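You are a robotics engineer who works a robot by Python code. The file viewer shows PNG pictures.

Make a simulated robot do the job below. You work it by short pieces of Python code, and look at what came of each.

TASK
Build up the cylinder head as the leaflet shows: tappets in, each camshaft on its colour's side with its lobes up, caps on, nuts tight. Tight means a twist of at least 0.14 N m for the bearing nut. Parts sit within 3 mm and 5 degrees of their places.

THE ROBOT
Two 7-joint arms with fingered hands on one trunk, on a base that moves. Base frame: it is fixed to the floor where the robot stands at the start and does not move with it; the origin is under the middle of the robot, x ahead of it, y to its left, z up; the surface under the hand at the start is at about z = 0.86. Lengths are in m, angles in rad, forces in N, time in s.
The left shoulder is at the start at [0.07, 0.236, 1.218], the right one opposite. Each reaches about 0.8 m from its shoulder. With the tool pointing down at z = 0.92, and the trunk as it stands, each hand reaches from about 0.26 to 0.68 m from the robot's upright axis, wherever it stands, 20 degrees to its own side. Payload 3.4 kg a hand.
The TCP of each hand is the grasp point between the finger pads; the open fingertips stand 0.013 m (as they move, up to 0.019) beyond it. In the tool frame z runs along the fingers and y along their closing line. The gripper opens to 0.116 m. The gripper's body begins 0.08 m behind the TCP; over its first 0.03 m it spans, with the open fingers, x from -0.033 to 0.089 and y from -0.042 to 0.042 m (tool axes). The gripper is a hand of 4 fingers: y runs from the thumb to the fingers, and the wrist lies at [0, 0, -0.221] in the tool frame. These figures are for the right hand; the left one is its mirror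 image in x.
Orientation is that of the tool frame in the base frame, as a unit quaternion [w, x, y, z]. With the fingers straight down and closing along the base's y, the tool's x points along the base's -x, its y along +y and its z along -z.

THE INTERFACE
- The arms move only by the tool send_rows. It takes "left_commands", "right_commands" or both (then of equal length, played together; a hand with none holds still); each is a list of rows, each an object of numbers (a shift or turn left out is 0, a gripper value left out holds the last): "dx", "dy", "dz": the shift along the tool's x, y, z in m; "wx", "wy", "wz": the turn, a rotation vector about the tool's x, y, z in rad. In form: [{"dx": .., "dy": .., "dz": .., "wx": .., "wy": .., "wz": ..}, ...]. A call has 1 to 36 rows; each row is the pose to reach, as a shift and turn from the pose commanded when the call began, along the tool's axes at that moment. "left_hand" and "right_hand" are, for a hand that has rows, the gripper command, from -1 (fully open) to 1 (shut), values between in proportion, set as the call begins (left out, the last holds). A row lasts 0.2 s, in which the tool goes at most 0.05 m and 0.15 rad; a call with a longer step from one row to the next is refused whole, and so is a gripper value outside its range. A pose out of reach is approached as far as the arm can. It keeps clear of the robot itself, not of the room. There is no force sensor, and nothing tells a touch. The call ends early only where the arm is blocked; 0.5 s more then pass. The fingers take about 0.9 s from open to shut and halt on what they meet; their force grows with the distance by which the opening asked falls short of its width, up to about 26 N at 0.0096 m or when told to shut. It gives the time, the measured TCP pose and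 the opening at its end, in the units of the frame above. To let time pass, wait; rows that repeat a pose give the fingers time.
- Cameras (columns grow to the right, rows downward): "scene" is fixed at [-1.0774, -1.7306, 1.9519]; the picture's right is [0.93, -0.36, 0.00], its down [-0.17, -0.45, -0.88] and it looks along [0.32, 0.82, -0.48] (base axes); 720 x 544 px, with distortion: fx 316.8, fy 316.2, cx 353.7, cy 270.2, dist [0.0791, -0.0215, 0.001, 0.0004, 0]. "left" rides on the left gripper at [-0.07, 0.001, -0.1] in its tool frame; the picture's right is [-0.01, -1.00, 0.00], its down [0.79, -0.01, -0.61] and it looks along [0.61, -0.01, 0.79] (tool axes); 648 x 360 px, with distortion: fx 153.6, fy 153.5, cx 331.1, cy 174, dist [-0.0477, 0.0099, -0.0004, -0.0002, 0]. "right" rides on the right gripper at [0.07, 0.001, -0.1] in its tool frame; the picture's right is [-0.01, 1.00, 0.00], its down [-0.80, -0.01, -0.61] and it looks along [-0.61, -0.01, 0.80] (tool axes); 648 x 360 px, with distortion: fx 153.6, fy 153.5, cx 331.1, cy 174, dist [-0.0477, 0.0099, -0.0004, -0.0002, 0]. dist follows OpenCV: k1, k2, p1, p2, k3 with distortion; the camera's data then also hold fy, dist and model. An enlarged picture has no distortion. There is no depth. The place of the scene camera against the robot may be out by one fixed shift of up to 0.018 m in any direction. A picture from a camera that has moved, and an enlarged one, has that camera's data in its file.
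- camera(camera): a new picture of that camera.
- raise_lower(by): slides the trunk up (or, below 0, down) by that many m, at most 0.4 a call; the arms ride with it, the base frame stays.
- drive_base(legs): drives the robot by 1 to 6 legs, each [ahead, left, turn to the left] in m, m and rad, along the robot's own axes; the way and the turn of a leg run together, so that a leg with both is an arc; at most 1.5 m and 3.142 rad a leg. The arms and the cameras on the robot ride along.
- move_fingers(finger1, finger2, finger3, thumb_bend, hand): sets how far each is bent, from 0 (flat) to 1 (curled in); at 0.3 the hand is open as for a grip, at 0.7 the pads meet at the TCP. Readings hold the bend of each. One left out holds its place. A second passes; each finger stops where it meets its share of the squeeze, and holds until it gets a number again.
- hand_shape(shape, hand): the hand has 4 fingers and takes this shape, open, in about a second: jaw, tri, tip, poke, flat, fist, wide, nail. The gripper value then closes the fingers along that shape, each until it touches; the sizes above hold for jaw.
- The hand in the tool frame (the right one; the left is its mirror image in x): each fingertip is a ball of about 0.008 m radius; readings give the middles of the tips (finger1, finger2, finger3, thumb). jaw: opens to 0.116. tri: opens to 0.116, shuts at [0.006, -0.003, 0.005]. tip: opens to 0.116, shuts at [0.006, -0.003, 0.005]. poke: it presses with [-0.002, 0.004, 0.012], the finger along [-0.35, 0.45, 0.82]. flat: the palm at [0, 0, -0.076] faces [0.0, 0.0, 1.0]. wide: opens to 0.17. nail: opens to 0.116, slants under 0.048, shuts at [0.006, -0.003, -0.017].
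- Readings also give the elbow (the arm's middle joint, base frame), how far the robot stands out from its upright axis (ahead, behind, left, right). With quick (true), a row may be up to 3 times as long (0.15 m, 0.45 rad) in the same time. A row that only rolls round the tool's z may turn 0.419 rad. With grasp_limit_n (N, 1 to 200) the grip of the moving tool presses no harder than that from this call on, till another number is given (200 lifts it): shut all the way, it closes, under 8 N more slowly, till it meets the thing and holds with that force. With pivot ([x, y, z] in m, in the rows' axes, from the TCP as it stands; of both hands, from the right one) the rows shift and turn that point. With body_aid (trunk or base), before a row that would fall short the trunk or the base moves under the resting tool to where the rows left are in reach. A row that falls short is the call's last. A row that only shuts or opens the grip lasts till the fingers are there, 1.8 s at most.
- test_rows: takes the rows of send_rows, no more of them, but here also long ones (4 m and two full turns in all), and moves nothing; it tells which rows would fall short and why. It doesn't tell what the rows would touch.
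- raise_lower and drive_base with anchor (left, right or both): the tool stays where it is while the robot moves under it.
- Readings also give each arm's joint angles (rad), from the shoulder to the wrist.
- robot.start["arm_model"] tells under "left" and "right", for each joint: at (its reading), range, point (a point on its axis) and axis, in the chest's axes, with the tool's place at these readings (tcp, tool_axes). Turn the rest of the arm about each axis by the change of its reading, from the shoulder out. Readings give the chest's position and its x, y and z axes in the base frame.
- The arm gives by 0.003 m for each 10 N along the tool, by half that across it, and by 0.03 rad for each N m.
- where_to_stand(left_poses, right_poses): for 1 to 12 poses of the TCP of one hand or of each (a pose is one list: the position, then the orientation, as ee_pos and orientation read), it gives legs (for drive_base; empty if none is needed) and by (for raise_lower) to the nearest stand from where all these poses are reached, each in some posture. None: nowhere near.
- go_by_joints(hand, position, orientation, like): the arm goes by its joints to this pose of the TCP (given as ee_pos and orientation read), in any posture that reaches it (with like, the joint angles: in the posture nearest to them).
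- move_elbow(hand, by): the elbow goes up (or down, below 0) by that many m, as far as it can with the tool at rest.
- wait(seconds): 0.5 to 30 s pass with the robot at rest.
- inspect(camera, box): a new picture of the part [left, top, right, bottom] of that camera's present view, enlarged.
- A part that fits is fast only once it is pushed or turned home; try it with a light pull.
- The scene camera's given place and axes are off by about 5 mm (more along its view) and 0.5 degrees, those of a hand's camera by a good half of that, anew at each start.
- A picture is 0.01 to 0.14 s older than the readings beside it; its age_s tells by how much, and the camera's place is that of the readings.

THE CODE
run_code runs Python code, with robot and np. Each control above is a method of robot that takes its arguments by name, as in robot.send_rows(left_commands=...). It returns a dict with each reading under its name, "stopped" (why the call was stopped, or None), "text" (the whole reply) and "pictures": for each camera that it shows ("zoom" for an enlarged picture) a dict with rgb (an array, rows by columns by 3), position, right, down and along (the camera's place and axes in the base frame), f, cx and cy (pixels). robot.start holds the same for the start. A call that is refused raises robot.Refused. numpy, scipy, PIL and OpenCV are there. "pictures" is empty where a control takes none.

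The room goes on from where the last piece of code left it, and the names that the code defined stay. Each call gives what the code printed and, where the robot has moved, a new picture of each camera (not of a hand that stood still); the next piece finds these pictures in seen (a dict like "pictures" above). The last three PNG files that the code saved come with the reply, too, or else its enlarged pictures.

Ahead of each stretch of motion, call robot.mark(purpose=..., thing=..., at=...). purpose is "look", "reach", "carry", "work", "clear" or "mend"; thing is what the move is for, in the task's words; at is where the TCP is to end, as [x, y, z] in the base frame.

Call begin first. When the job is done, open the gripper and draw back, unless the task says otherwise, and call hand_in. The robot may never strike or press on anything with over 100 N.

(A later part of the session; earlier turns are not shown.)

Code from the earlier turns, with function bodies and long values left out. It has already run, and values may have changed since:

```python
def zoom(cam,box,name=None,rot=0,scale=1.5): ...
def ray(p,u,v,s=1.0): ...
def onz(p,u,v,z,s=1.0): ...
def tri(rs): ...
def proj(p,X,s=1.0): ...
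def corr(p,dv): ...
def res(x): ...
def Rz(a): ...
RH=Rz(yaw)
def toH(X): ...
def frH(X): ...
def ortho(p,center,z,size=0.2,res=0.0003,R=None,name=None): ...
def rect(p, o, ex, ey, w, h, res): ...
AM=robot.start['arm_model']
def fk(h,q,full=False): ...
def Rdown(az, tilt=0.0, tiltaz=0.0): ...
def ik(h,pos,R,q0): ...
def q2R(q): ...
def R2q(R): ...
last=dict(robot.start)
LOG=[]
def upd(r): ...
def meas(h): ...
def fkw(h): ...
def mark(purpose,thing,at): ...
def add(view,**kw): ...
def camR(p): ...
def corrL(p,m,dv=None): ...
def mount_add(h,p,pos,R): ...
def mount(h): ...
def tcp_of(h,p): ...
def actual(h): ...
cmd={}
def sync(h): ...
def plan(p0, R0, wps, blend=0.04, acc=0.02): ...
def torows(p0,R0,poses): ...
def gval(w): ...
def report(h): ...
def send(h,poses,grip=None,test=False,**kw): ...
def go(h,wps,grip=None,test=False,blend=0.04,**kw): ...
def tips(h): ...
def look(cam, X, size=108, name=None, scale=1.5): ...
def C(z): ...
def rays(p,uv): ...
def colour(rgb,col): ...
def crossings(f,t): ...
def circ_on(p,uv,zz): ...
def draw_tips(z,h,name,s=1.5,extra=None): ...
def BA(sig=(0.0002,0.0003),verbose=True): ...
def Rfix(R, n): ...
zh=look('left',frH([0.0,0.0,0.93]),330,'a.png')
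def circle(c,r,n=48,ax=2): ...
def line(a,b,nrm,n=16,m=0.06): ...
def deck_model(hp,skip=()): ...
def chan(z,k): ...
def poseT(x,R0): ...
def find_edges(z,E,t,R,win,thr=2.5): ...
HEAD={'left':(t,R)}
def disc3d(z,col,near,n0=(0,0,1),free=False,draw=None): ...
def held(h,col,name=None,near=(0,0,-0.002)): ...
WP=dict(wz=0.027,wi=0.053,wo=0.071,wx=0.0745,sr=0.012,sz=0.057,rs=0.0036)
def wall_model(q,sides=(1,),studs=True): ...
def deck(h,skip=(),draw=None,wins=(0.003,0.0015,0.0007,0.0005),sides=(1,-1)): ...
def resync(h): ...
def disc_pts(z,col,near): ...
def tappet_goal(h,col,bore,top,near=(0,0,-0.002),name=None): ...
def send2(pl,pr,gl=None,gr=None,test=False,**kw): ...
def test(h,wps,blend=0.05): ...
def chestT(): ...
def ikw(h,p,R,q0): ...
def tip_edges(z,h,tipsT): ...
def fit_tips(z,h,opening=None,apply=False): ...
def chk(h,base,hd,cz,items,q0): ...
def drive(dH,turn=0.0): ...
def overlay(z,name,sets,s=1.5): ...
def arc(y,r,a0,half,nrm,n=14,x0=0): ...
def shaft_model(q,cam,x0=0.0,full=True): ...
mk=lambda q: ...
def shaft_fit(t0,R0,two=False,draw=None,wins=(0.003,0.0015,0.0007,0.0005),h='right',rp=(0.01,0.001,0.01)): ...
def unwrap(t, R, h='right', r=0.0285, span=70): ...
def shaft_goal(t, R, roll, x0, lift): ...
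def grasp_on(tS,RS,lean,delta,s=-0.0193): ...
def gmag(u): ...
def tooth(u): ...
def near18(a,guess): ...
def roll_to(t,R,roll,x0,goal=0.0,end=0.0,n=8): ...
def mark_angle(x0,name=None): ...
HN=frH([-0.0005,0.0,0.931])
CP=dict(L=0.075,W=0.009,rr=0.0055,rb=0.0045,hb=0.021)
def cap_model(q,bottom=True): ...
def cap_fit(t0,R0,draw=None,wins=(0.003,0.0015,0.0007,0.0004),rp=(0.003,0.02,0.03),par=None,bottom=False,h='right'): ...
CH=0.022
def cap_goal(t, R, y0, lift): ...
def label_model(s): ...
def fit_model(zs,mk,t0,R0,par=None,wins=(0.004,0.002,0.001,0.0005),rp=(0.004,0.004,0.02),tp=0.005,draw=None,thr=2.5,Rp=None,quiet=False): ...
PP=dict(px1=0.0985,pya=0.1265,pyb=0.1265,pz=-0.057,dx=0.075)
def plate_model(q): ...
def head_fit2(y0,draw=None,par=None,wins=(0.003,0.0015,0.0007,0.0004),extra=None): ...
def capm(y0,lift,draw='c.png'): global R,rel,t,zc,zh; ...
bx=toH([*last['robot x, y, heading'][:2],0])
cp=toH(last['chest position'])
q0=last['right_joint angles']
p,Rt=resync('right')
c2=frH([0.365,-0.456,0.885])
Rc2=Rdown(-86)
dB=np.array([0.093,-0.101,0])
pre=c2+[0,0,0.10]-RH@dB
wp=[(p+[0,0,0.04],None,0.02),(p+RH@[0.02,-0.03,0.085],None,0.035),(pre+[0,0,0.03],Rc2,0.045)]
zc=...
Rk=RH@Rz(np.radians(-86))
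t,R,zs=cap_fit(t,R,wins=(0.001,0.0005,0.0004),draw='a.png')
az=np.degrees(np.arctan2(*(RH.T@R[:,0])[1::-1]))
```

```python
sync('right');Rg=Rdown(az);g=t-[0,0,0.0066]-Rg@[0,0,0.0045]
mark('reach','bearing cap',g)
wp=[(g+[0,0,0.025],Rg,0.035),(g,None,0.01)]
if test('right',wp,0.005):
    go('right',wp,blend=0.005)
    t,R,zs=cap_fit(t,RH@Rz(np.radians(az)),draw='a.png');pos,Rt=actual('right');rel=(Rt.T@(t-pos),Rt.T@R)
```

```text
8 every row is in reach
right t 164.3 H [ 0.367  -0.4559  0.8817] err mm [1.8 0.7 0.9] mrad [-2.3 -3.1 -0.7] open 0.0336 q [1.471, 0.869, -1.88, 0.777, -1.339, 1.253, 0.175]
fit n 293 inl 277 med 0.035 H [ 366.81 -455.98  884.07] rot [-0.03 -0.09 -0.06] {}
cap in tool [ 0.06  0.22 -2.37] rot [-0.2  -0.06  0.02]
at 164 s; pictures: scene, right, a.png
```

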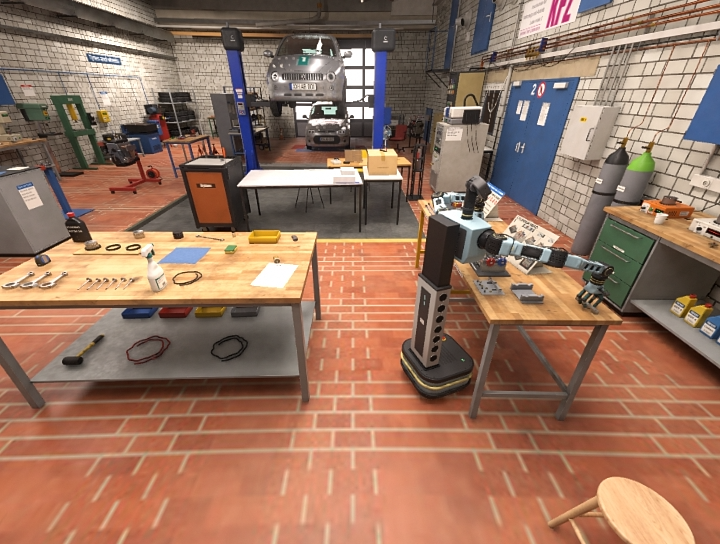

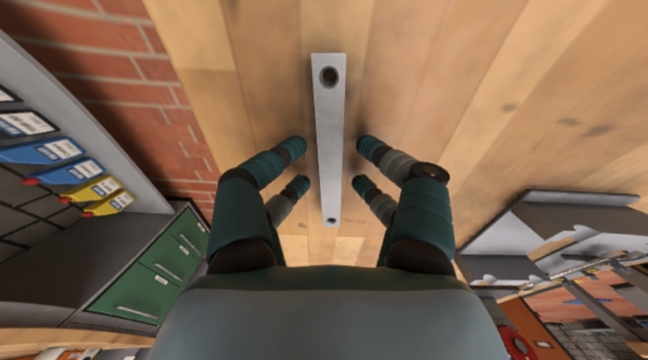

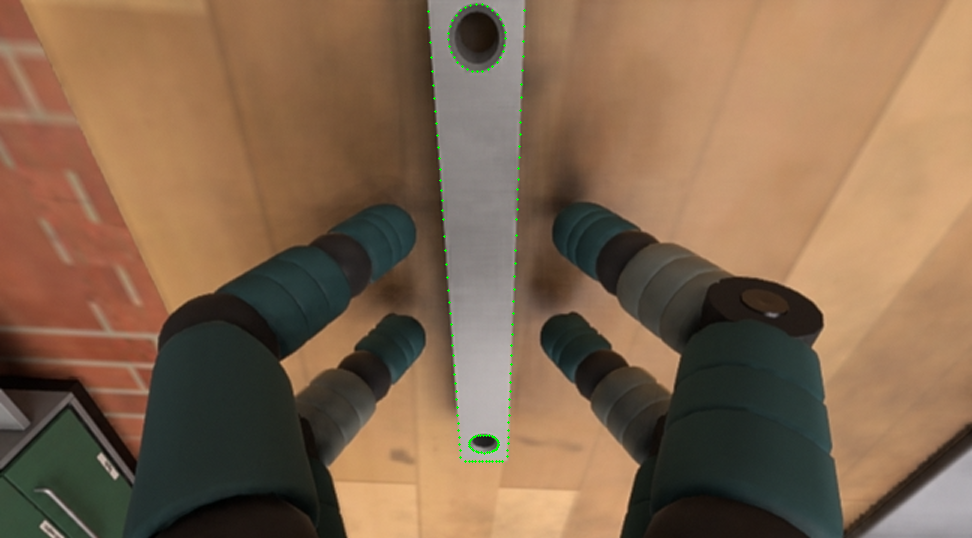

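```python
send('right',[cmd['right']],grip=gval(0.011));tips('right')
pos,Rt=actual('right');t,R,zs=cap_fit(pos+Rt@rel[0],Rt@rel[1],bottom=True);rel=(Rt.T@(t-pos),Rt.T@R)
NUT=[(-0.1237,-0.2014),(-0.1314,-0.2526),(-0.114,-0.2801),(-0.103,-0.3135)]
for base in [(-0.51,-0.04),(-0.48,-0.06),(-0.46,-0.02)]:
    print(base)
    chk('right',base,21.2,1.2173,[('n%d'%i,[*n,0.875],Rdown(0)) for i,n in enumerate(NUT)]+[('s',[a,b,0.99],Rdown(0)) for a in(-0.085,0.085) for b in (-0.08,0.08)],[1.75,0.25,-1.84,1.58,-1.39,1.35,0.09])
print(AM['right']['range'])
```

```text
right t 165.7 H [ 0.3668 -0.4565  0.8817] err mm [1.6 0.1 0.9] mrad [-2.9 -3.6 -1.3] open 0.0207 q [1.473, 0.874, -1.88, 0.784, -1.34, 1.253, 0.178]
[[ 19.1  14.1   3.6]
 [-18.5  14.    3.3]
 [-19.2 -14.7   2.6]
 [ 18.7 -14.1   2.4]] [0.67, 0.67, 0.67, 0.63] 0.0207
fit n 308 inl 286 med 0.04 H [ 366.14 -456.57  885.14] rot [ 0.88 -0.61 -0.03] {}
cap in tool [ 0.    0.64 -3.46] rot [0.68 0.55 0.05]
(-0.51, -0.04)
n0       err   0.0 [ 1.59  1.49 -2.08  2.38 -1.94  1.24 -0.25] elbowH [-0.22 -0.47  1.21]
n1       err   0.0 [ 1.47  1.72 -1.98  2.41 -1.95  1.23 -0.45] elbowH [-0.28 -0.5   1.21]
n2       err   0.0 [ 1.46  1.78 -1.95  2.34 -1.9   1.22 -0.58] elbowH [-0.29 -0.5   1.21]
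n3       err   0.0 [ 1.45  1.84 -1.92  2.27 -1.85  1.2  -0.73] elbowH [-0.31 -0.5   1.21]
s        err   0.0 [ 1.87  1.01 -1.92  2.19 -1.49  1.41 -0.06] elbowH [-0.13 -0.38  1.26]
s        err   0.0 [ 1.8   0.41 -1.84  1.73 -1.39  1.36  0.07] elbowH [-0.09 -0.22  1.27]
s        err   0.0 [ 1.77  0.77 -1.89  1.43 -1.4   1.42 -0.57] elbowH [-0.1  -0.32  1.25]
s        err   0.0 [ 1.67  0.21 -1.82  0.88 -1.35  1.46 -0.55] elbowH [-0.1  -0.16  1.24]
(-0.48, -0.06)
n0       err   0.0 [ 1.59  1.43 -2.12  2.47 -2.    1.25 -0.1 ] elbowH [-0.18 -0.48  1.2 ]
n1       err   0.1 [ 1.45  1.7  -2.02  2.51 -2.03  1.24 -0.31] elbowH [-0.24 -0.51  1.21]
n2       err   0.0 [ 1.43  1.78 -1.97  2.45 -1.98  1.22 -0.46] elbowH [-0.26 -0.52  1.21]
n3       err   0.0 [ 1.41  1.87 -1.93  2.39 -1.93  1.2  -0.62] elbowH [-0.29 -0.53  1.22]
s        err   0.0 [ 1.87  0.94 -1.91  2.25 -1.49  1.39  0.07] elbowH [-0.09 -0.38  1.26]
s        err   0.0 [ 1.8   0.33 -1.83  1.74 -1.39  1.36  0.16] elbowH [-0.06 -0.22  1.27]
s        err   0.0 [ 1.79  0.77 -1.89  1.55 -1.41  1.41 -0.46] elbowH [-0.07 -0.34  1.26]
s        err   0.0 [ 1.69  0.2  -1.82  1.   -1.35  1.45 -0.44] elbowH [-0.07 -0.18  1.24]
(-0.46, -0.02)
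n0       err   7.4 [ 1.39  1.64 -1.97  2.51 -2.02  1.24 -0.26] elbowH [-0.21 -0.47  1.21]
n1       err   9.9 [ 1.37  1.89 -1.98  2.51 -2.    1.19 -0.51] elbowH [-0.27 -0.49  1.22]
n2       err   0.0 [ 1.33  1.97 -1.91  2.49 -1.98  1.16 -0.62] elbowH [-0.29 -0.49  1.23]
n3       err   0.0 [ 1.32  2.04 -1.89  2.41 -1.91  1.13 -0.77] elbowH [-0.31 -0.49  1.23]
s        err   0.0 [ 1.88  1.12 -1.91  2.4  -1.53  1.43  0.06] elbowH [-0.1  -0.38  1.25]
s        err   0.0 [ 1.83  0.47 -1.85  1.95 -1.41  1.34  0.24] elbowH [-0.04 -0.21  1.28]
s        err   0.0 [ 1.82  0.93 -1.91  1.73 -1.44  1.41 -0.44] elbowH [-0.07 -0.34  1.26]
s        err   0.0 [ 1.73  0.4  -1.84  1.3  -1.37  1.41 -0.33] elbowH [-0.04 -0.19  1.25]
[[-1.15192, 2.96706], [-0.40143, 2.56563], [-2.56563, 2.56563], [0.03491, 2.51327], [-2.86234, 2.86234], [-2.00713, 2.00713], [-3.00197, 3.00197]]
at 166 s; pictures: scene, right, 1638_zoom.png, 1640_zoom.png, 1642_zoom.png
```

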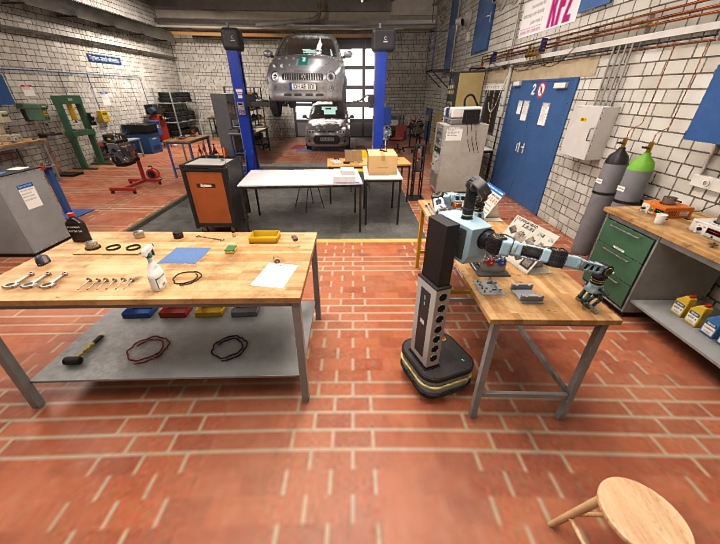

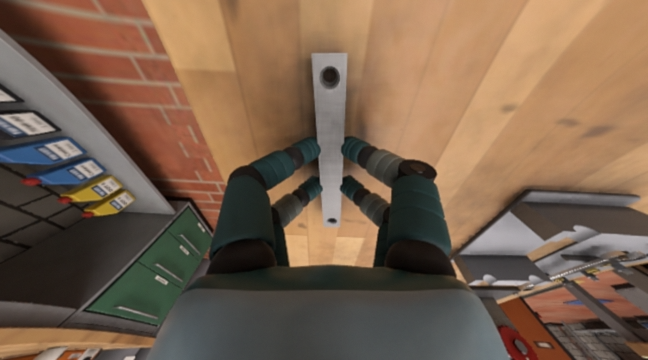

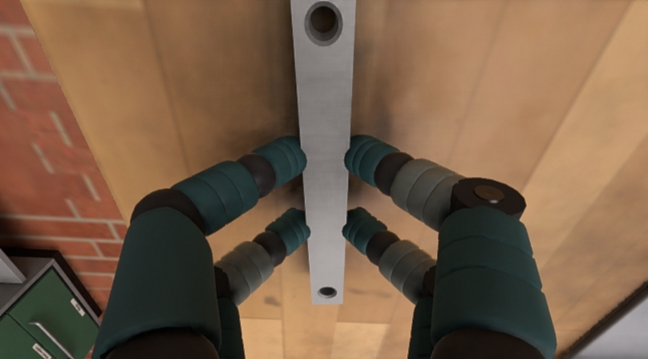

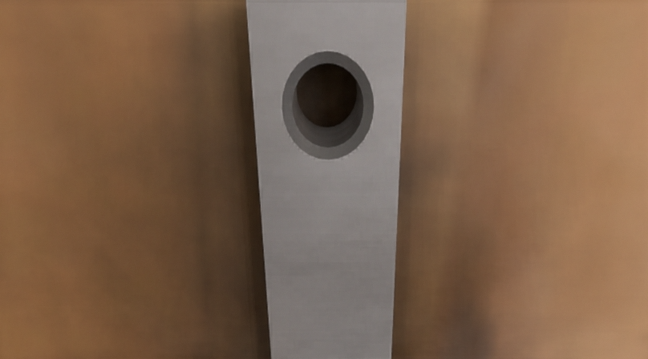

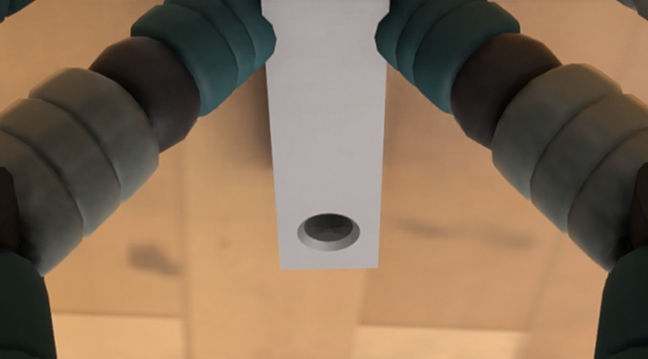

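```python
r=robot.camera(camera='right');print({k:v for k,v in r.items() if k not in('pictures','text')})
for L in LOG[-14:]:
    print(L['time_s'],L.get('right_opening'),L.get('right_bend'),np.round(np.array(L.get('right_fingertips'))*1000,1).tolist())
pos,Rt=actual('right');t,R,zs=cap_fit(pos+Rt@rel[0],Rt@rel[1],bottom=True);rel=(Rt.T@(t-pos),Rt.T@R)
```

```text
{'stopped': None, 'taken': ''}
137.1 0.0328 [0.59, 0.59, 0.59, 0.59] [[19.1, 24.7, 3.4], [-18.9, 23.5, 4.0], [-19.1, -24.2, 5.8], [19.0, -24.2, 5.3]]
142.3 0.036 [0.58, 0.58, 0.57, 0.58] [[18.9, 26.2, 3.9], [-19.9, 26.4, 3.7], [-19.3, -26.0, 5.1], [18.7, -26.1, 5.4]]
144.0 0.036 [0.58, 0.58, 0.57, 0.58] [[18.9, 26.2, 3.9], [-19.9, 26.4, 3.7], [-19.3, -26.0, 5.1], [18.7, -26.1, 5.4]]
145.2 0.0174 [0.66, 0.66, 0.67, 0.65] [[19.0, 14.5, 3.6], [-19.2, 15.1, 3.1], [-18.7, -12.7, 4.2], [18.7, -13.1, 1.8]]
150.3 0.0159 [0.66, 0.66, 0.66, 0.65] [[19.0, 14.5, 3.6], [-18.9, 15.4, 3.8], [-19.3, -13.8, 3.3], [18.4, -14.2, 4.5]]
150.8 0.0159 [0.66, 0.66, 0.66, 0.65] [[19.0, 14.5, 3.6], [-18.9, 15.4, 3.8], [-19.3, -13.8, 3.3], [18.4, -14.2, 4.5]]
151.8 0.0159 [0.66, 0.66, 0.66, 0.65] [[19.0, 14.5, 3.6], [-18.9, 15.4, 3.8], [-19.3, -13.8, 3.3], [18.4, -14.2, 4.5]]
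153.3 0.0159 [0.66, 0.66, 0.66, 0.65] [[19.0, 14.5, 3.6], [-18.9, 15.4, 3.8], [-19.3, -13.8, 3.3], [18.4, -14.2, 4.5]]
154.0 0.016 [0.66, 0.66, 0.66, 0.65] [[19.0, 14.5, 3.6], [-18.9, 15.4, 3.8], [-19.3, -13.8, 3.3], [18.4, -14.2, 4.5]]
155.4 0.0329 [0.59, 0.59, 0.59, 0.59] [[18.8, 24.9, 4.9], [-19.4, 24.6, 4.4], [-18.9, -24.4, 3.6], [18.4, -25.1, 4.9]]
160.1 0.0336 [0.57, 0.58, 0.57, 0.59] [[18.8, 26.2, 4.8], [-18.4, 26.5, 5.2], [-18.2, -26.2, 6.1], [19.0, -26.2, 5.1]]
162.2 0.0336 [0.57, 0.58, 0.57, 0.59] [[18.8, 26.2, 4.8], [-18.4, 26.5, 5.2], [-18.2, -26.2, 6.1], [19.0, -26.2, 5.1]]
164.3 0.0336 [0.57, 0.58, 0.57, 0.59] [[18.8, 26.2, 4.8], [-18.4, 26.5, 5.2], [-18.2, -26.2, 6.1], [19.0, -26.2, 5.1]]
165.7 0.0207 [0.67, 0.67, 0.67, 0.63] [[19.1, 14.1, 3.6], [-18.5, 14.0, 3.3], [-19.2, -14.7, 2.6], [18.7, -14.1, 2.4]]
fit n 308 inl 288 med 0.049 H [ 366.15 -456.58  885.11] rot [ 0.06 -0.    0.  ] {}
cap in tool [ 0.01  0.64 -3.44] rot [0.74 0.56 0.05]
at 166 s; pictures: 1647_zoom.png, 1649_zoom.png, 1651_zoom.png
```

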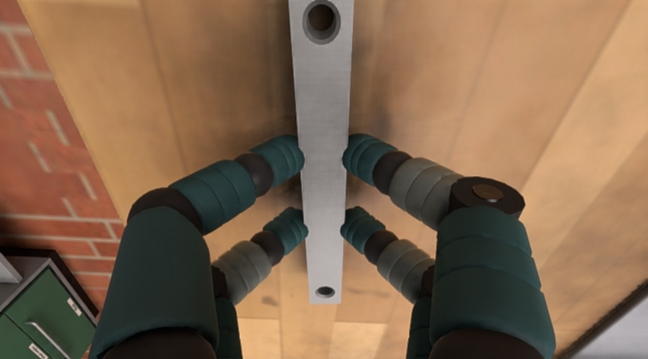

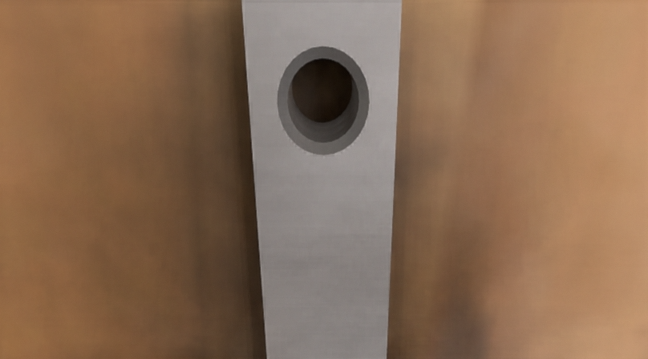

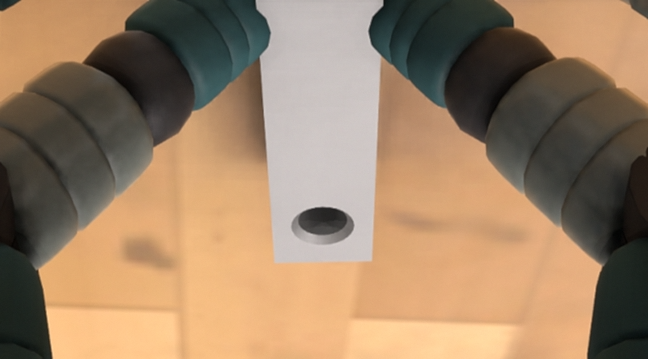

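```python
HEAD['right']=(HN.copy(),RH.copy());pos,Rt=sync('right');pg,Rg,d,e=cap_goal(t,R,-0.062,0.042)
bx=toH([*last['robot x, y, heading'][:2],0]);dB=np.array([-0.51,-0.04,0])-bx
pre=pg+[0,0,0.02]-RH@dB
wp=[(pos+[0,0,0.03],None,0.015),(pos+RH@[-0.02,0.02,0.09],None,0.035),(pre,Rg,0.04)]
if test('right',wp,0.03):
    mark('carry','bearing cap',pg-[0,0,0.042]);go('right',wp,blend=0.04);tips('right')
    pos,Rt=actual('right');t,R,zs=cap_fit(pos+Rt@rel[0],Rt@rel[1],bottom=True);rel2=(Rt.T@(t-pos),Rt.T@R)
    if np.linalg.norm(rel2[0]-rel[0])<0.002:
        drive(dB);rel=rel2
        pos,Rt=actual('right');t,R,zs=cap_fit(pos+Rt@rel[0],Rt@rel[1],bottom=True,draw='a.png');rel=(Rt.T@(t-pos),Rt.T@R)
        zz=head_fit2(-0.062,draw='b.png',wins=(0.006,0.003,0.0015,0.0007,0.0004))
```

```text
hole 1 underside off mm [ 307.83 -458.65  -91.31]
hole -1 underside off mm [ 426.22 -331.02  -92.96]
roll,pitch,yaw [  0.21  -1.29 -85.69]
17 every row is in reach
right t 170.1 H [ 0.1783 -0.22    1.0366] err mm [-1.7  0.   0.8] mrad [4.6 2.9 0.8] open 0.0212 q [1.855, 0.876, -1.785, 1.824, -1.386, 1.541, -0.274]
[[ 19.1  14.1   3.6]
 [-18.5  14.    3.3]
 [-19.2 -14.7   2.6]
 [ 18.7 -14.1   2.4]] [0.67, 0.67, 0.67, 0.63] 0.0212
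fit n 309 inl 287 med 0.044 H [ 178.26 -220.7  1039.87] rot [ 0.33 -0.04 -0.21] {}
cap in tool [-0.1   0.71 -3.27] rot [1.08 0.6  0.26]
base H [-0.5071 -0.0391  0.    ] -0.001
fit n 304 inl 276 med 0.042 H [  -2.58  -60.74 1040.5 ] rot [ 0.19 -0.18 -0.1 ] {}
cap in tool [-0.09  0.8  -3.41] rot [1.27 0.78 0.35]
fit n 590 inl 397 med 0.095 H [ -0.32   0.27 931.33] rot [-0.34  0.02 -0.09] {}
at 173 s; pictures: scene, right, left, a.png, b.png
```

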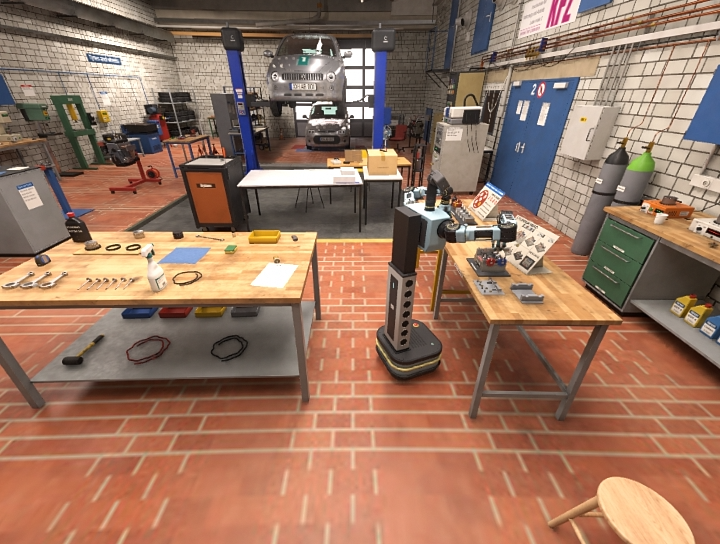

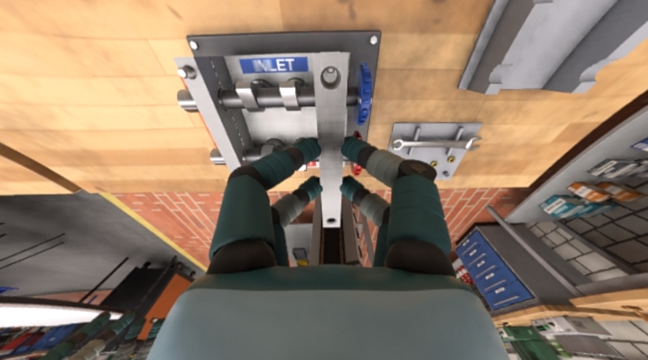

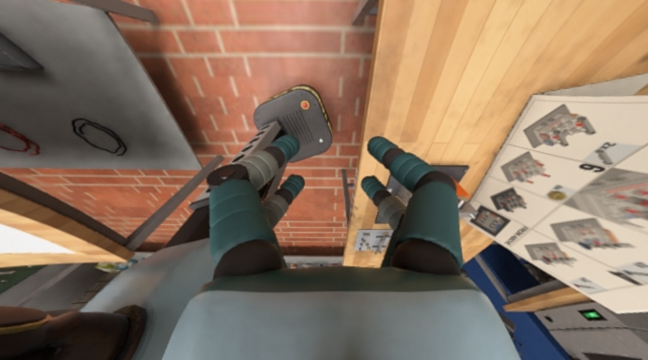

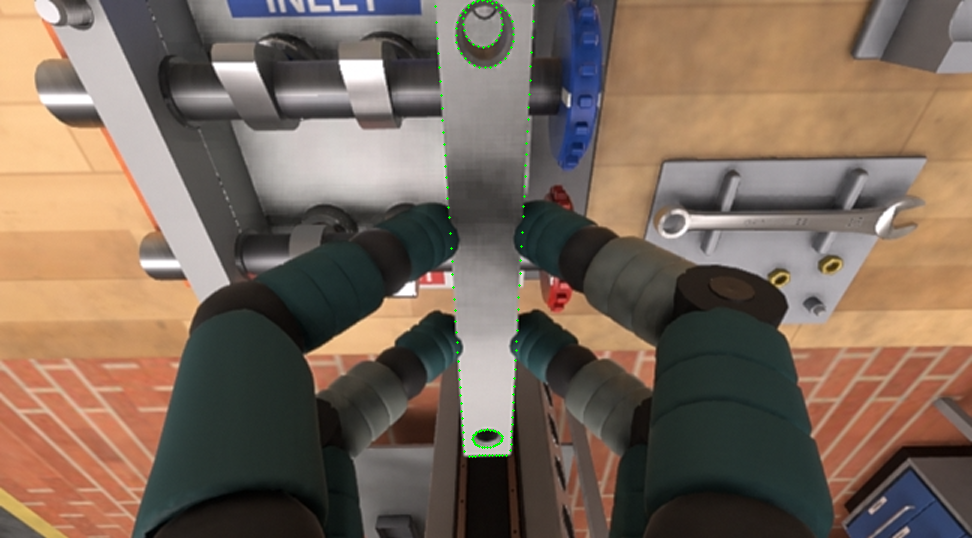

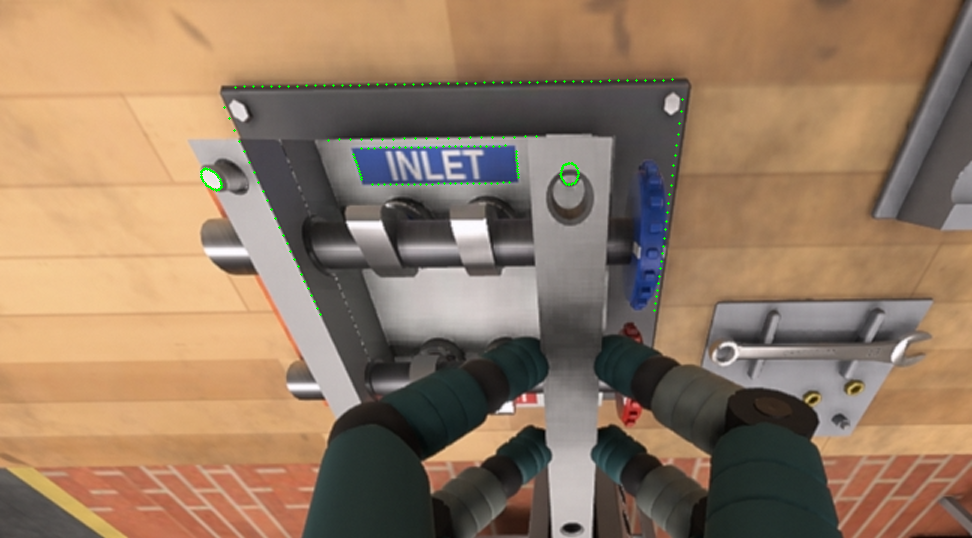

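```python
def captop(y0,x0=-0.02,sides=(-1,1)):
    z=WP['wz']+CH;L,W=CP['L'],CP['W'];E=[(*line([L,y0-W,z],[L,y0+W,z],[1,0,0],12,0.1),'abs')]
    for s in sides: E.append((*line([x0,y0+s*W,z],[L,y0+s*W,z],[0,s,0],30,0.03),'abs'))
    return E
def head_fit3(draw=None,wins=(0.002,0.001,0.0006,0.0004),near=True,extra=None):
    t,R=HEAD['right'];zs=[look('right',t+R@[0.03,-0.005,0.0],420),look('right',t+R@[0.064,-0.062,0.056],108),look('right',t+R@[0.06,0,0],170),look('right',t+R@[0.05,0.062,0.045],170)]
    def mk(q):
        P_=plate_model(PP);E=label_model(1)+[P_[0],P_[2],P_[3]]+captop(0.0622)
        for yy in((0.062,-0.062) if near else(0.062,)): E.append((*circle([0.064,yy,WP['sz']],WP['rs'],36),'abs'))
        return E+(extra or [])
    t,R,q=fit_model(zs,mk,t,RH,None,wins=wins,rp=(0.002,0.002,0.004),draw=draw);HEAD['right']=(t,R);return zs
head_fit3(near=False)
sync('right');pg,Rg,d,e=cap_goal(t,R,-0.062,0.035)
mark('carry','bearing cap',pg-[0,0,0.035])
go('right',[(pg+[0,0,0.008],Rg,0.012),(pg,None,0.005)],blend=0.003)
def capm(y0,lift,draw='c.png'):
    global t,R,rel,zc,zh
    pos,Rt=actual('right')
    t,R,zc=cap_fit(pos+Rt@rel[0],Rt@rel[1],draw=draw,bottom=True)
    zh=head_fit3(draw='h.png')
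    rel=(Rt.T@(t-pos),Rt.T@R)
    return cap_goal(t,R,y0,lift)
pg,Rg,d,e=capm(-0.062,0.0275)
z=look('right',t+R@[0.064,0,-0.011],60,'hole.png')
```

```text
fit n 591 inl 460 med 0.077 H [ -0.33   0.31 931.58] rot [ 0.04  0.04 -0.1 ] {}
hole 1 underside off mm [-2.2   0.87 62.74]
hole -1 underside off mm [-2.2   1.77 62.68]
roll,pitch,yaw [ 0.74 -0.03 -0.4 ]
right t 173.9 H [ 0.0004 -0.0605  1.0099] err mm [0.7 0.5 0.6] mrad [4.1 0.1 2.5] open 0.0212 q [1.805, 0.874, -1.81, 1.822, -1.433, 1.497, -0.284]
fit n 307 inl 273 med 0.04 H [   0.3   -61.22 1013.34] rot [ 0.11 -0.03 -0.01] {}
cap in tool [-0.11  0.79 -3.42] rot [1.38 0.81 0.37]
fit n 644 inl 465 med 0.079 H [  0.69   1.17 932.03] rot [ 0.04  0.01 -0.09] {}
hole 1 underside off mm [-0.3  -0.07 35.1 ]
hole -1 underside off mm [-0.3  -0.34 35.11]
roll,pitch,yaw [0.35 0.01 0.12]
at 174 s; pictures: scene, right, c.png, h.png, hole.png
```

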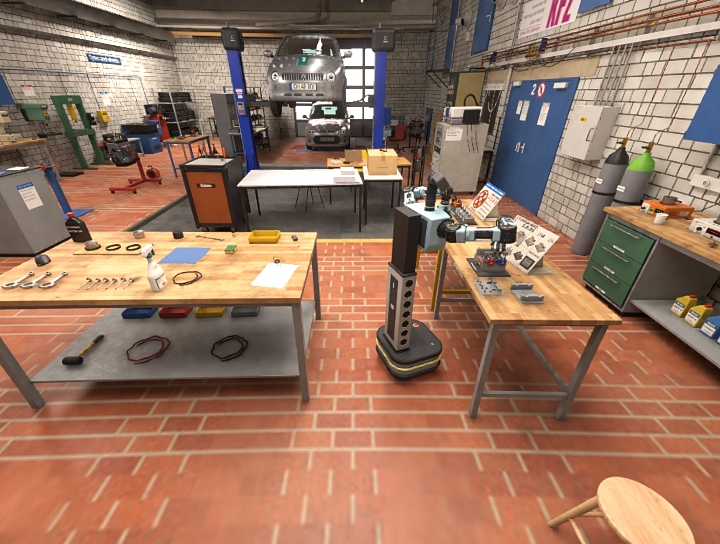

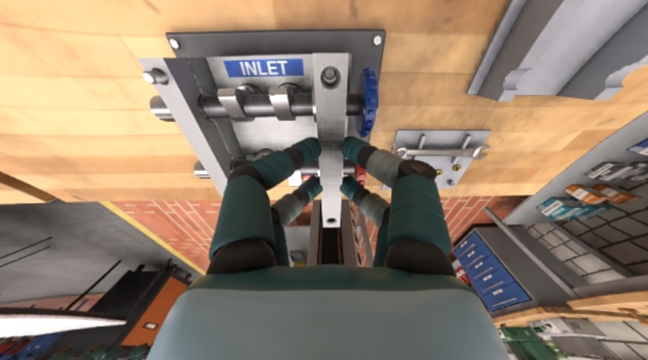

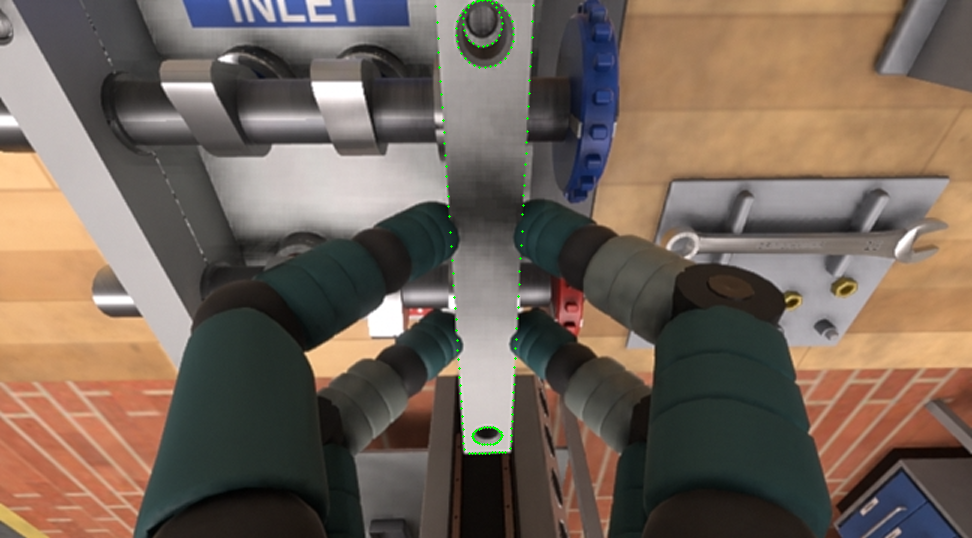

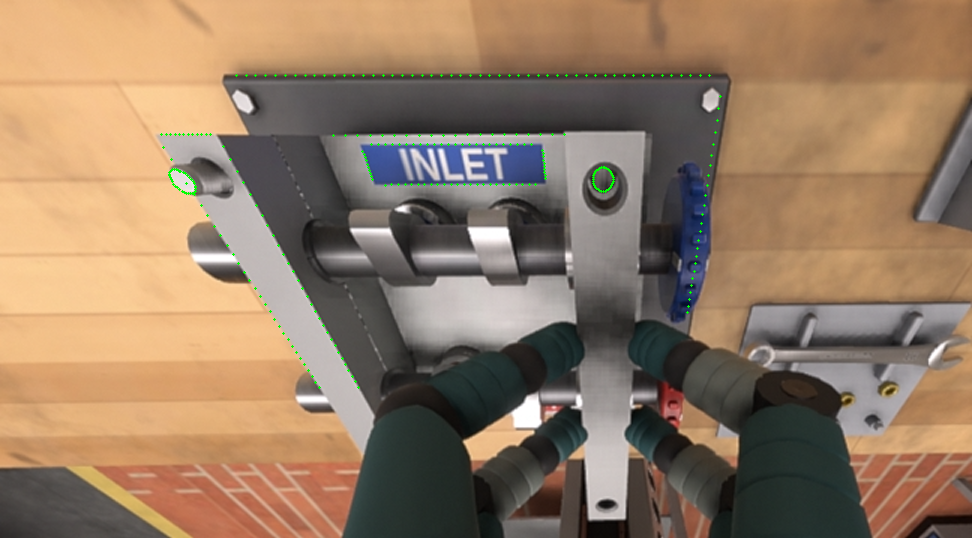

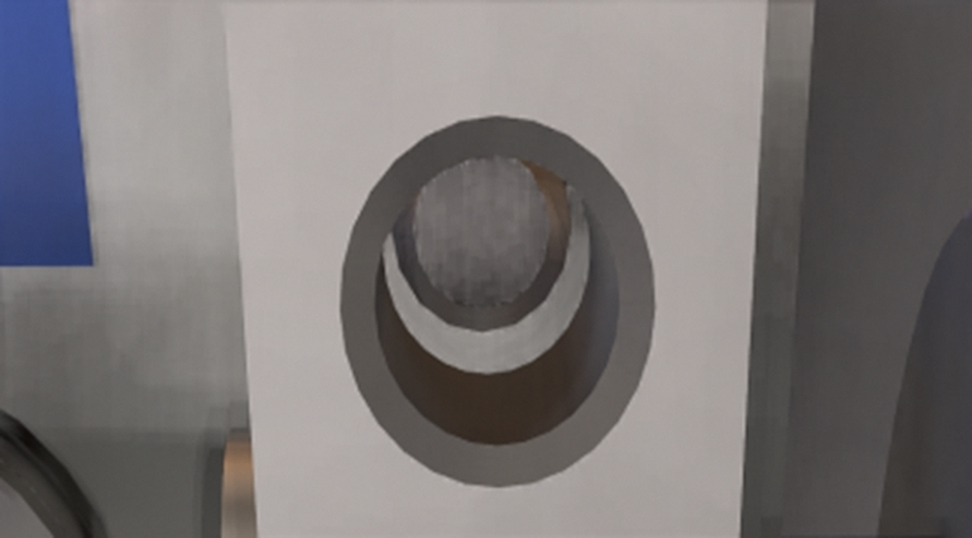

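```python
sync('right')
pg,Rg,d,e=cap_goal(t,R,-0.062,0.026)
r=send('right',[(pg+[0,0,0.007],Rg),(pg+[0,0,0.004],Rg),(pg,Rg)])
pg,Rg,d,e=capm(-0.062,0.009)
z=look('right',t+R@[0.064,0,-0.011],60,'hole.png')
```

```text
hole 1 underside off mm [-0.3  -0.07 35.1 ]
hole -1 underside off mm [-0.3  -0.34 35.11]
roll,pitch,yaw [0.35 0.01 0.12]
right t 175.0 H [-0.0004 -0.0596  1.    ] err mm [-1.1  0.6 -0.8] mrad [-2.5  0.6  1.6] open 0.0212 q [1.789, 0.864, -1.819, 1.817, -1.447, 1.487, -0.281]
fit n 305 inl 261 med 0.046 H [  -0.51  -60.28 1003.46] rot [ 0.59 -0.06 -0.  ] {}
cap in tool [-0.12  0.81 -3.47] rot [1.97 0.87 0.36]
fit n 640 inl 533 med 0.056 H [ -0.19   1.74 931.44] rot [ 0.05  0.06 -0.04] {}
hole 1 underside off mm [-0.32  0.26 25.91]
hole -1 underside off mm [-0.32  0.18 25.73]
roll,pitch,yaw [ 0.43 -0.08  0.04]
at 175 s; pictures: scene, right, c.png, h.png, hole.png
```

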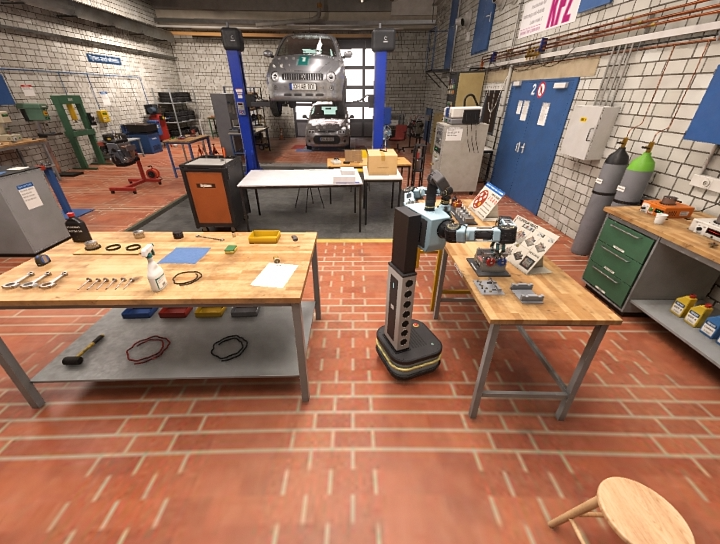

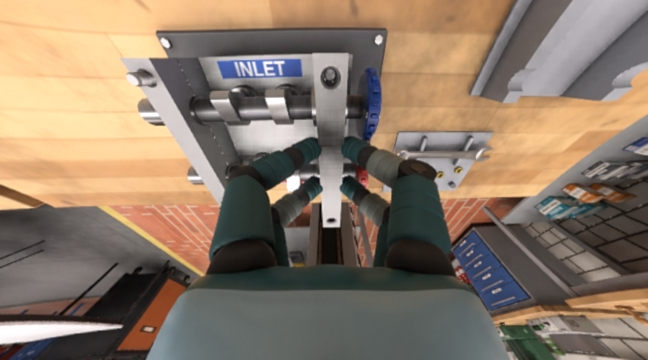

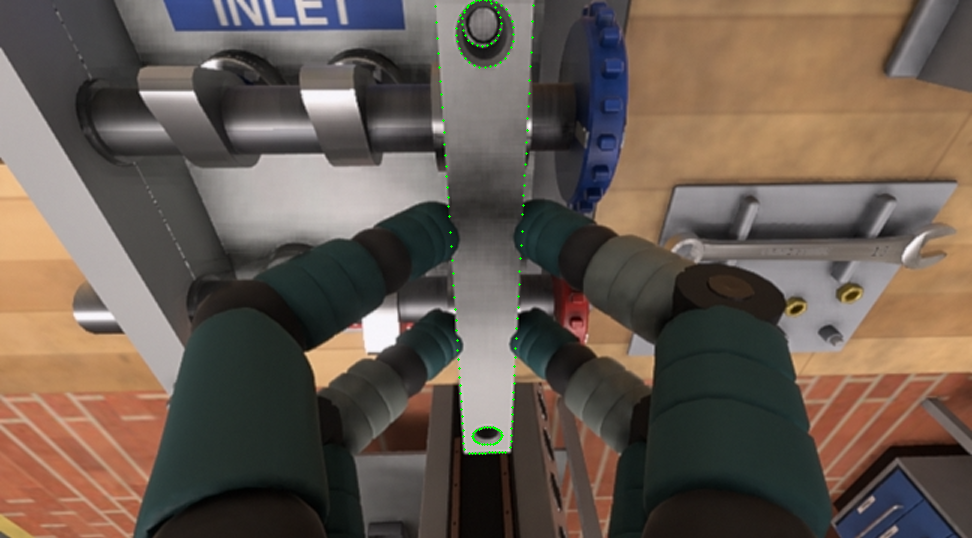

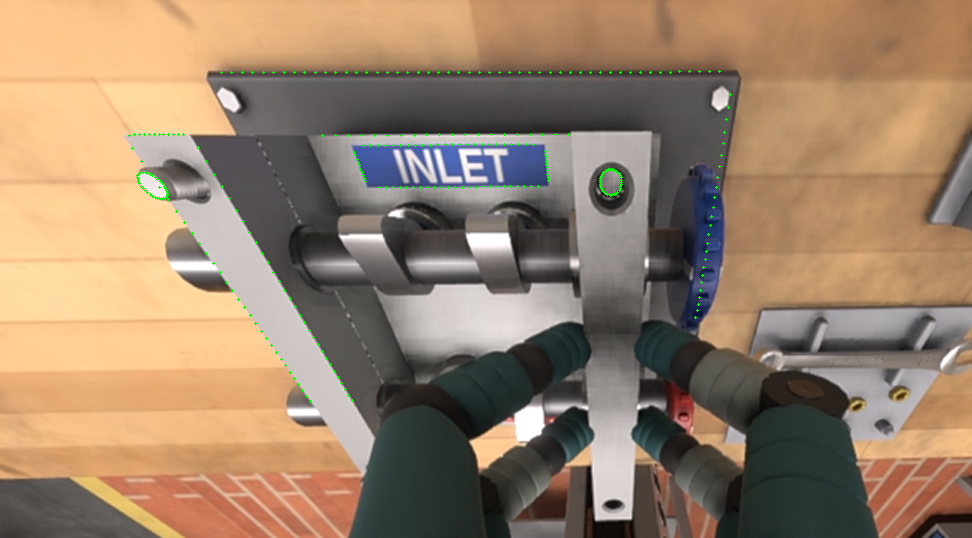

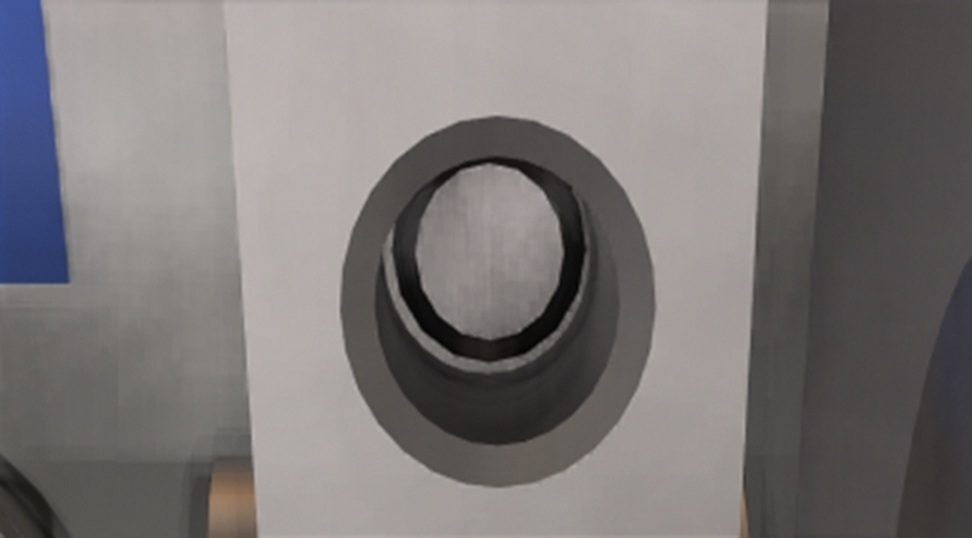

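```python
sync('right')
p0,R0=cmd['right']
dy=RH@[0.0002,-0.0001,0]
r=send('right',[(p0+dy+[0,0,-dz],R0) for dz in (0.004,0.008,0.012,0.0155,0.0175)])
pg,Rg,d,e=capm(-0.062,0.0)
z=look('right',HN+RH@[0.02,-0.088,0.05],130,'a.png')
z=look('scene',HN+RH@[0,-0.08,0.05],36,'b.png',1.0)
```

```text
right t 176.4 H [ 0.0002 -0.0594  0.9833] err mm [0.5 0.2 0.8] mrad [-2.3  2.2  1.1] open 0.0212 q [1.758, 0.862, -1.833, 1.815, -1.475, 1.454, -0.279]
fit n 296 inl 254 med 0.047 H [  0.19 -60.12 986.8 ] rot [-0.06  0.01 -0.02] {}
cap in tool [-0.12  0.78 -3.47] rot [1.91 0.86 0.38]
fit n 569 inl 432 med 0.088 H [  0.15   2.   931.39] rot [-0.04 -0.02  0.04] {}
hole 1 underside off mm [-0.04 -0.02  8.96]
hole -1 underside off mm [-0.04 -0.04  9.26]
roll,pitch,yaw [0.34 0.13 0.01]
at 176 s; pictures: scene, right, h.png, a.png, b.png
```

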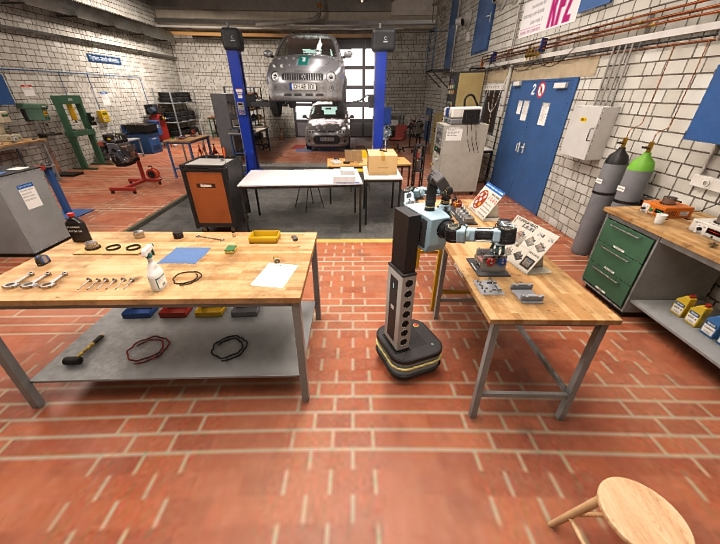

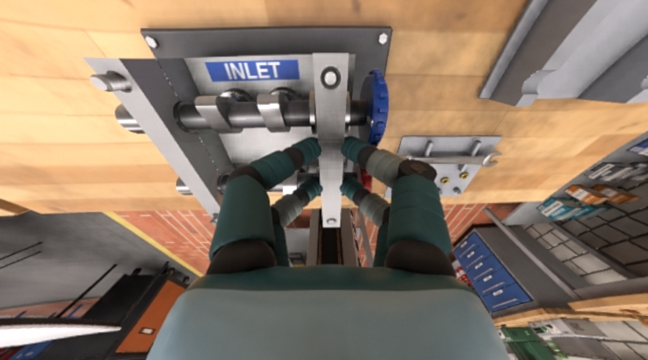

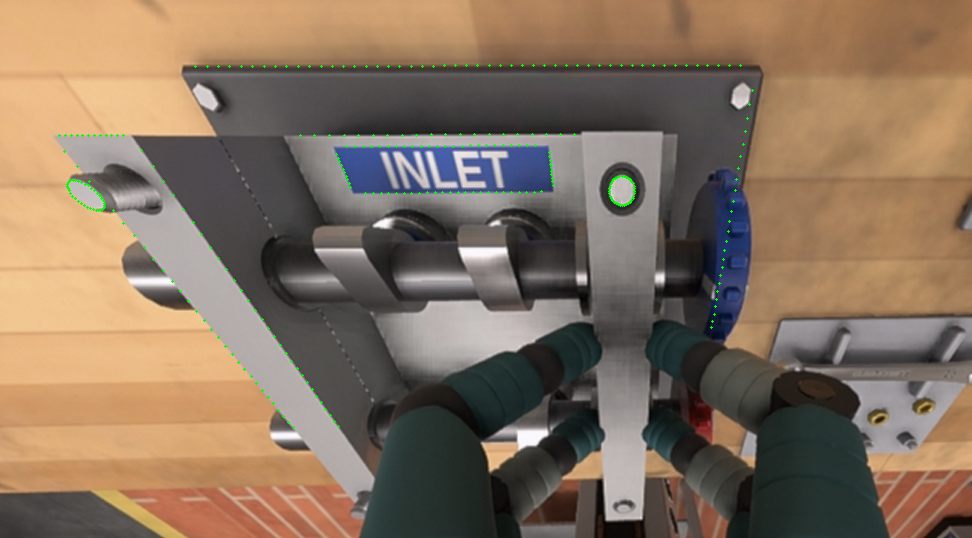

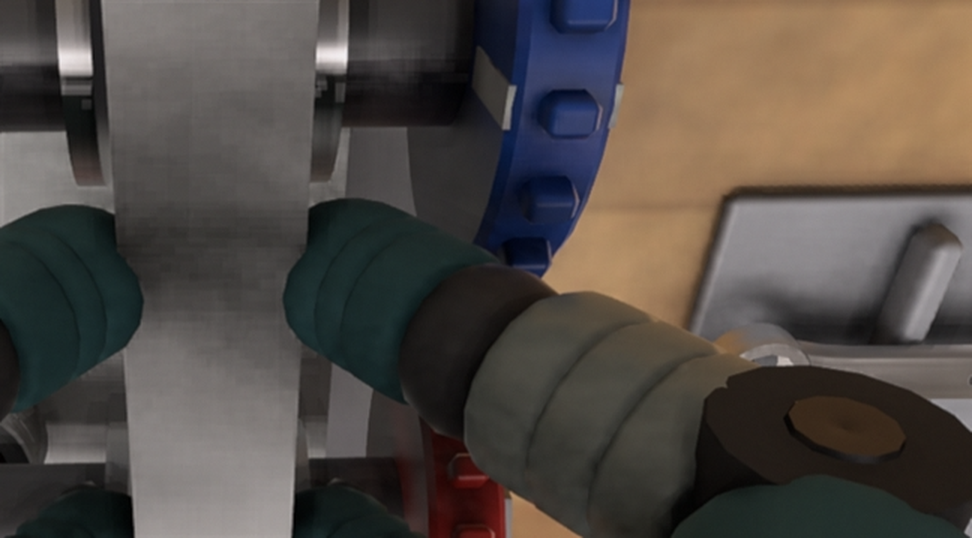

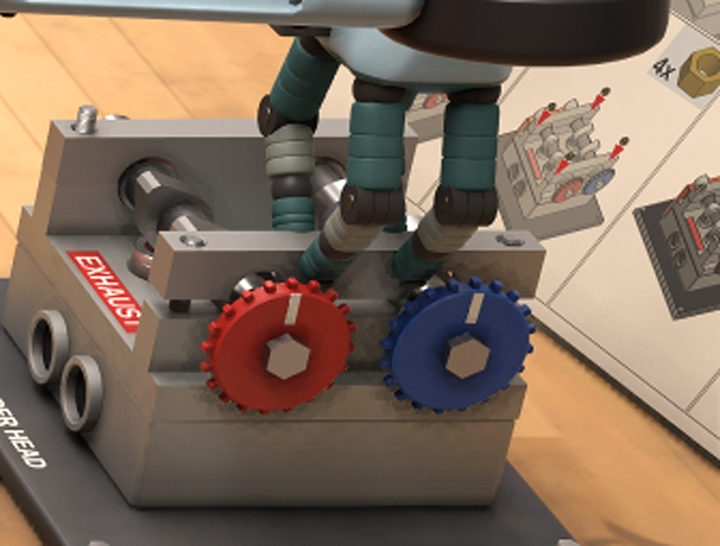

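```python
z=look('right',HN+RH@[0.02,-0.088,0.05],130,'a.png');p=C(z);pos,Rt=tcp_of('right',z);th,Rh=HEAD['right']
def on_plane(px,n,o):
    d=rays(p,np.array([px],float)/1.5)[0];return p['position']+d*((o-p['position'])@n)/(d@n)
for nm,px in [('tip',(352,285)),('dip',(483,352)),('pip',(850,425))]:
    X=on_plane(px,Rt[:,0],pos+Rt@[0.019+(0.011 if nm=='pip' else 0),0,0]);print(nm,np.round(Rt.T@(X-pos)*1000,1),np.round(Rh.T@(X-th)*1000,1),'mm/px',np.linalg.norm(X-p['position'])/p['f']/1.5*1000)
for nm,px,h in [('inner rim',(512,108),0.0243+0.026),('outer rim',(618,105),0.0243+0.026),('tooth',(570,115),0.0243+0.0285)]:
    X=on_plane(px,Rh[:,2],th+Rh@[0,0,h]);print(nm,np.round(Rh.T@(X-th)*1000,1))
```

```text
tip [19.  15.2  0.8] [ 19.2 -76.6  51.1] mm/px 0.10398727523459118
dip [ 19.   25.9 -12.6] [ 19.5 -86.9  64.8] mm/px 0.09528342836604055
pip [ 30.   43.  -40.5] [  31.1 -103.1   93. ] mm/px 0.07599265130961107
inner rim [ 36.8 -90.3  50.3]
outer rim [  37.  -100.2   50.3]
tooth [ 37.  -94.9  52.8]
at 176 s; pictures: a.png
```

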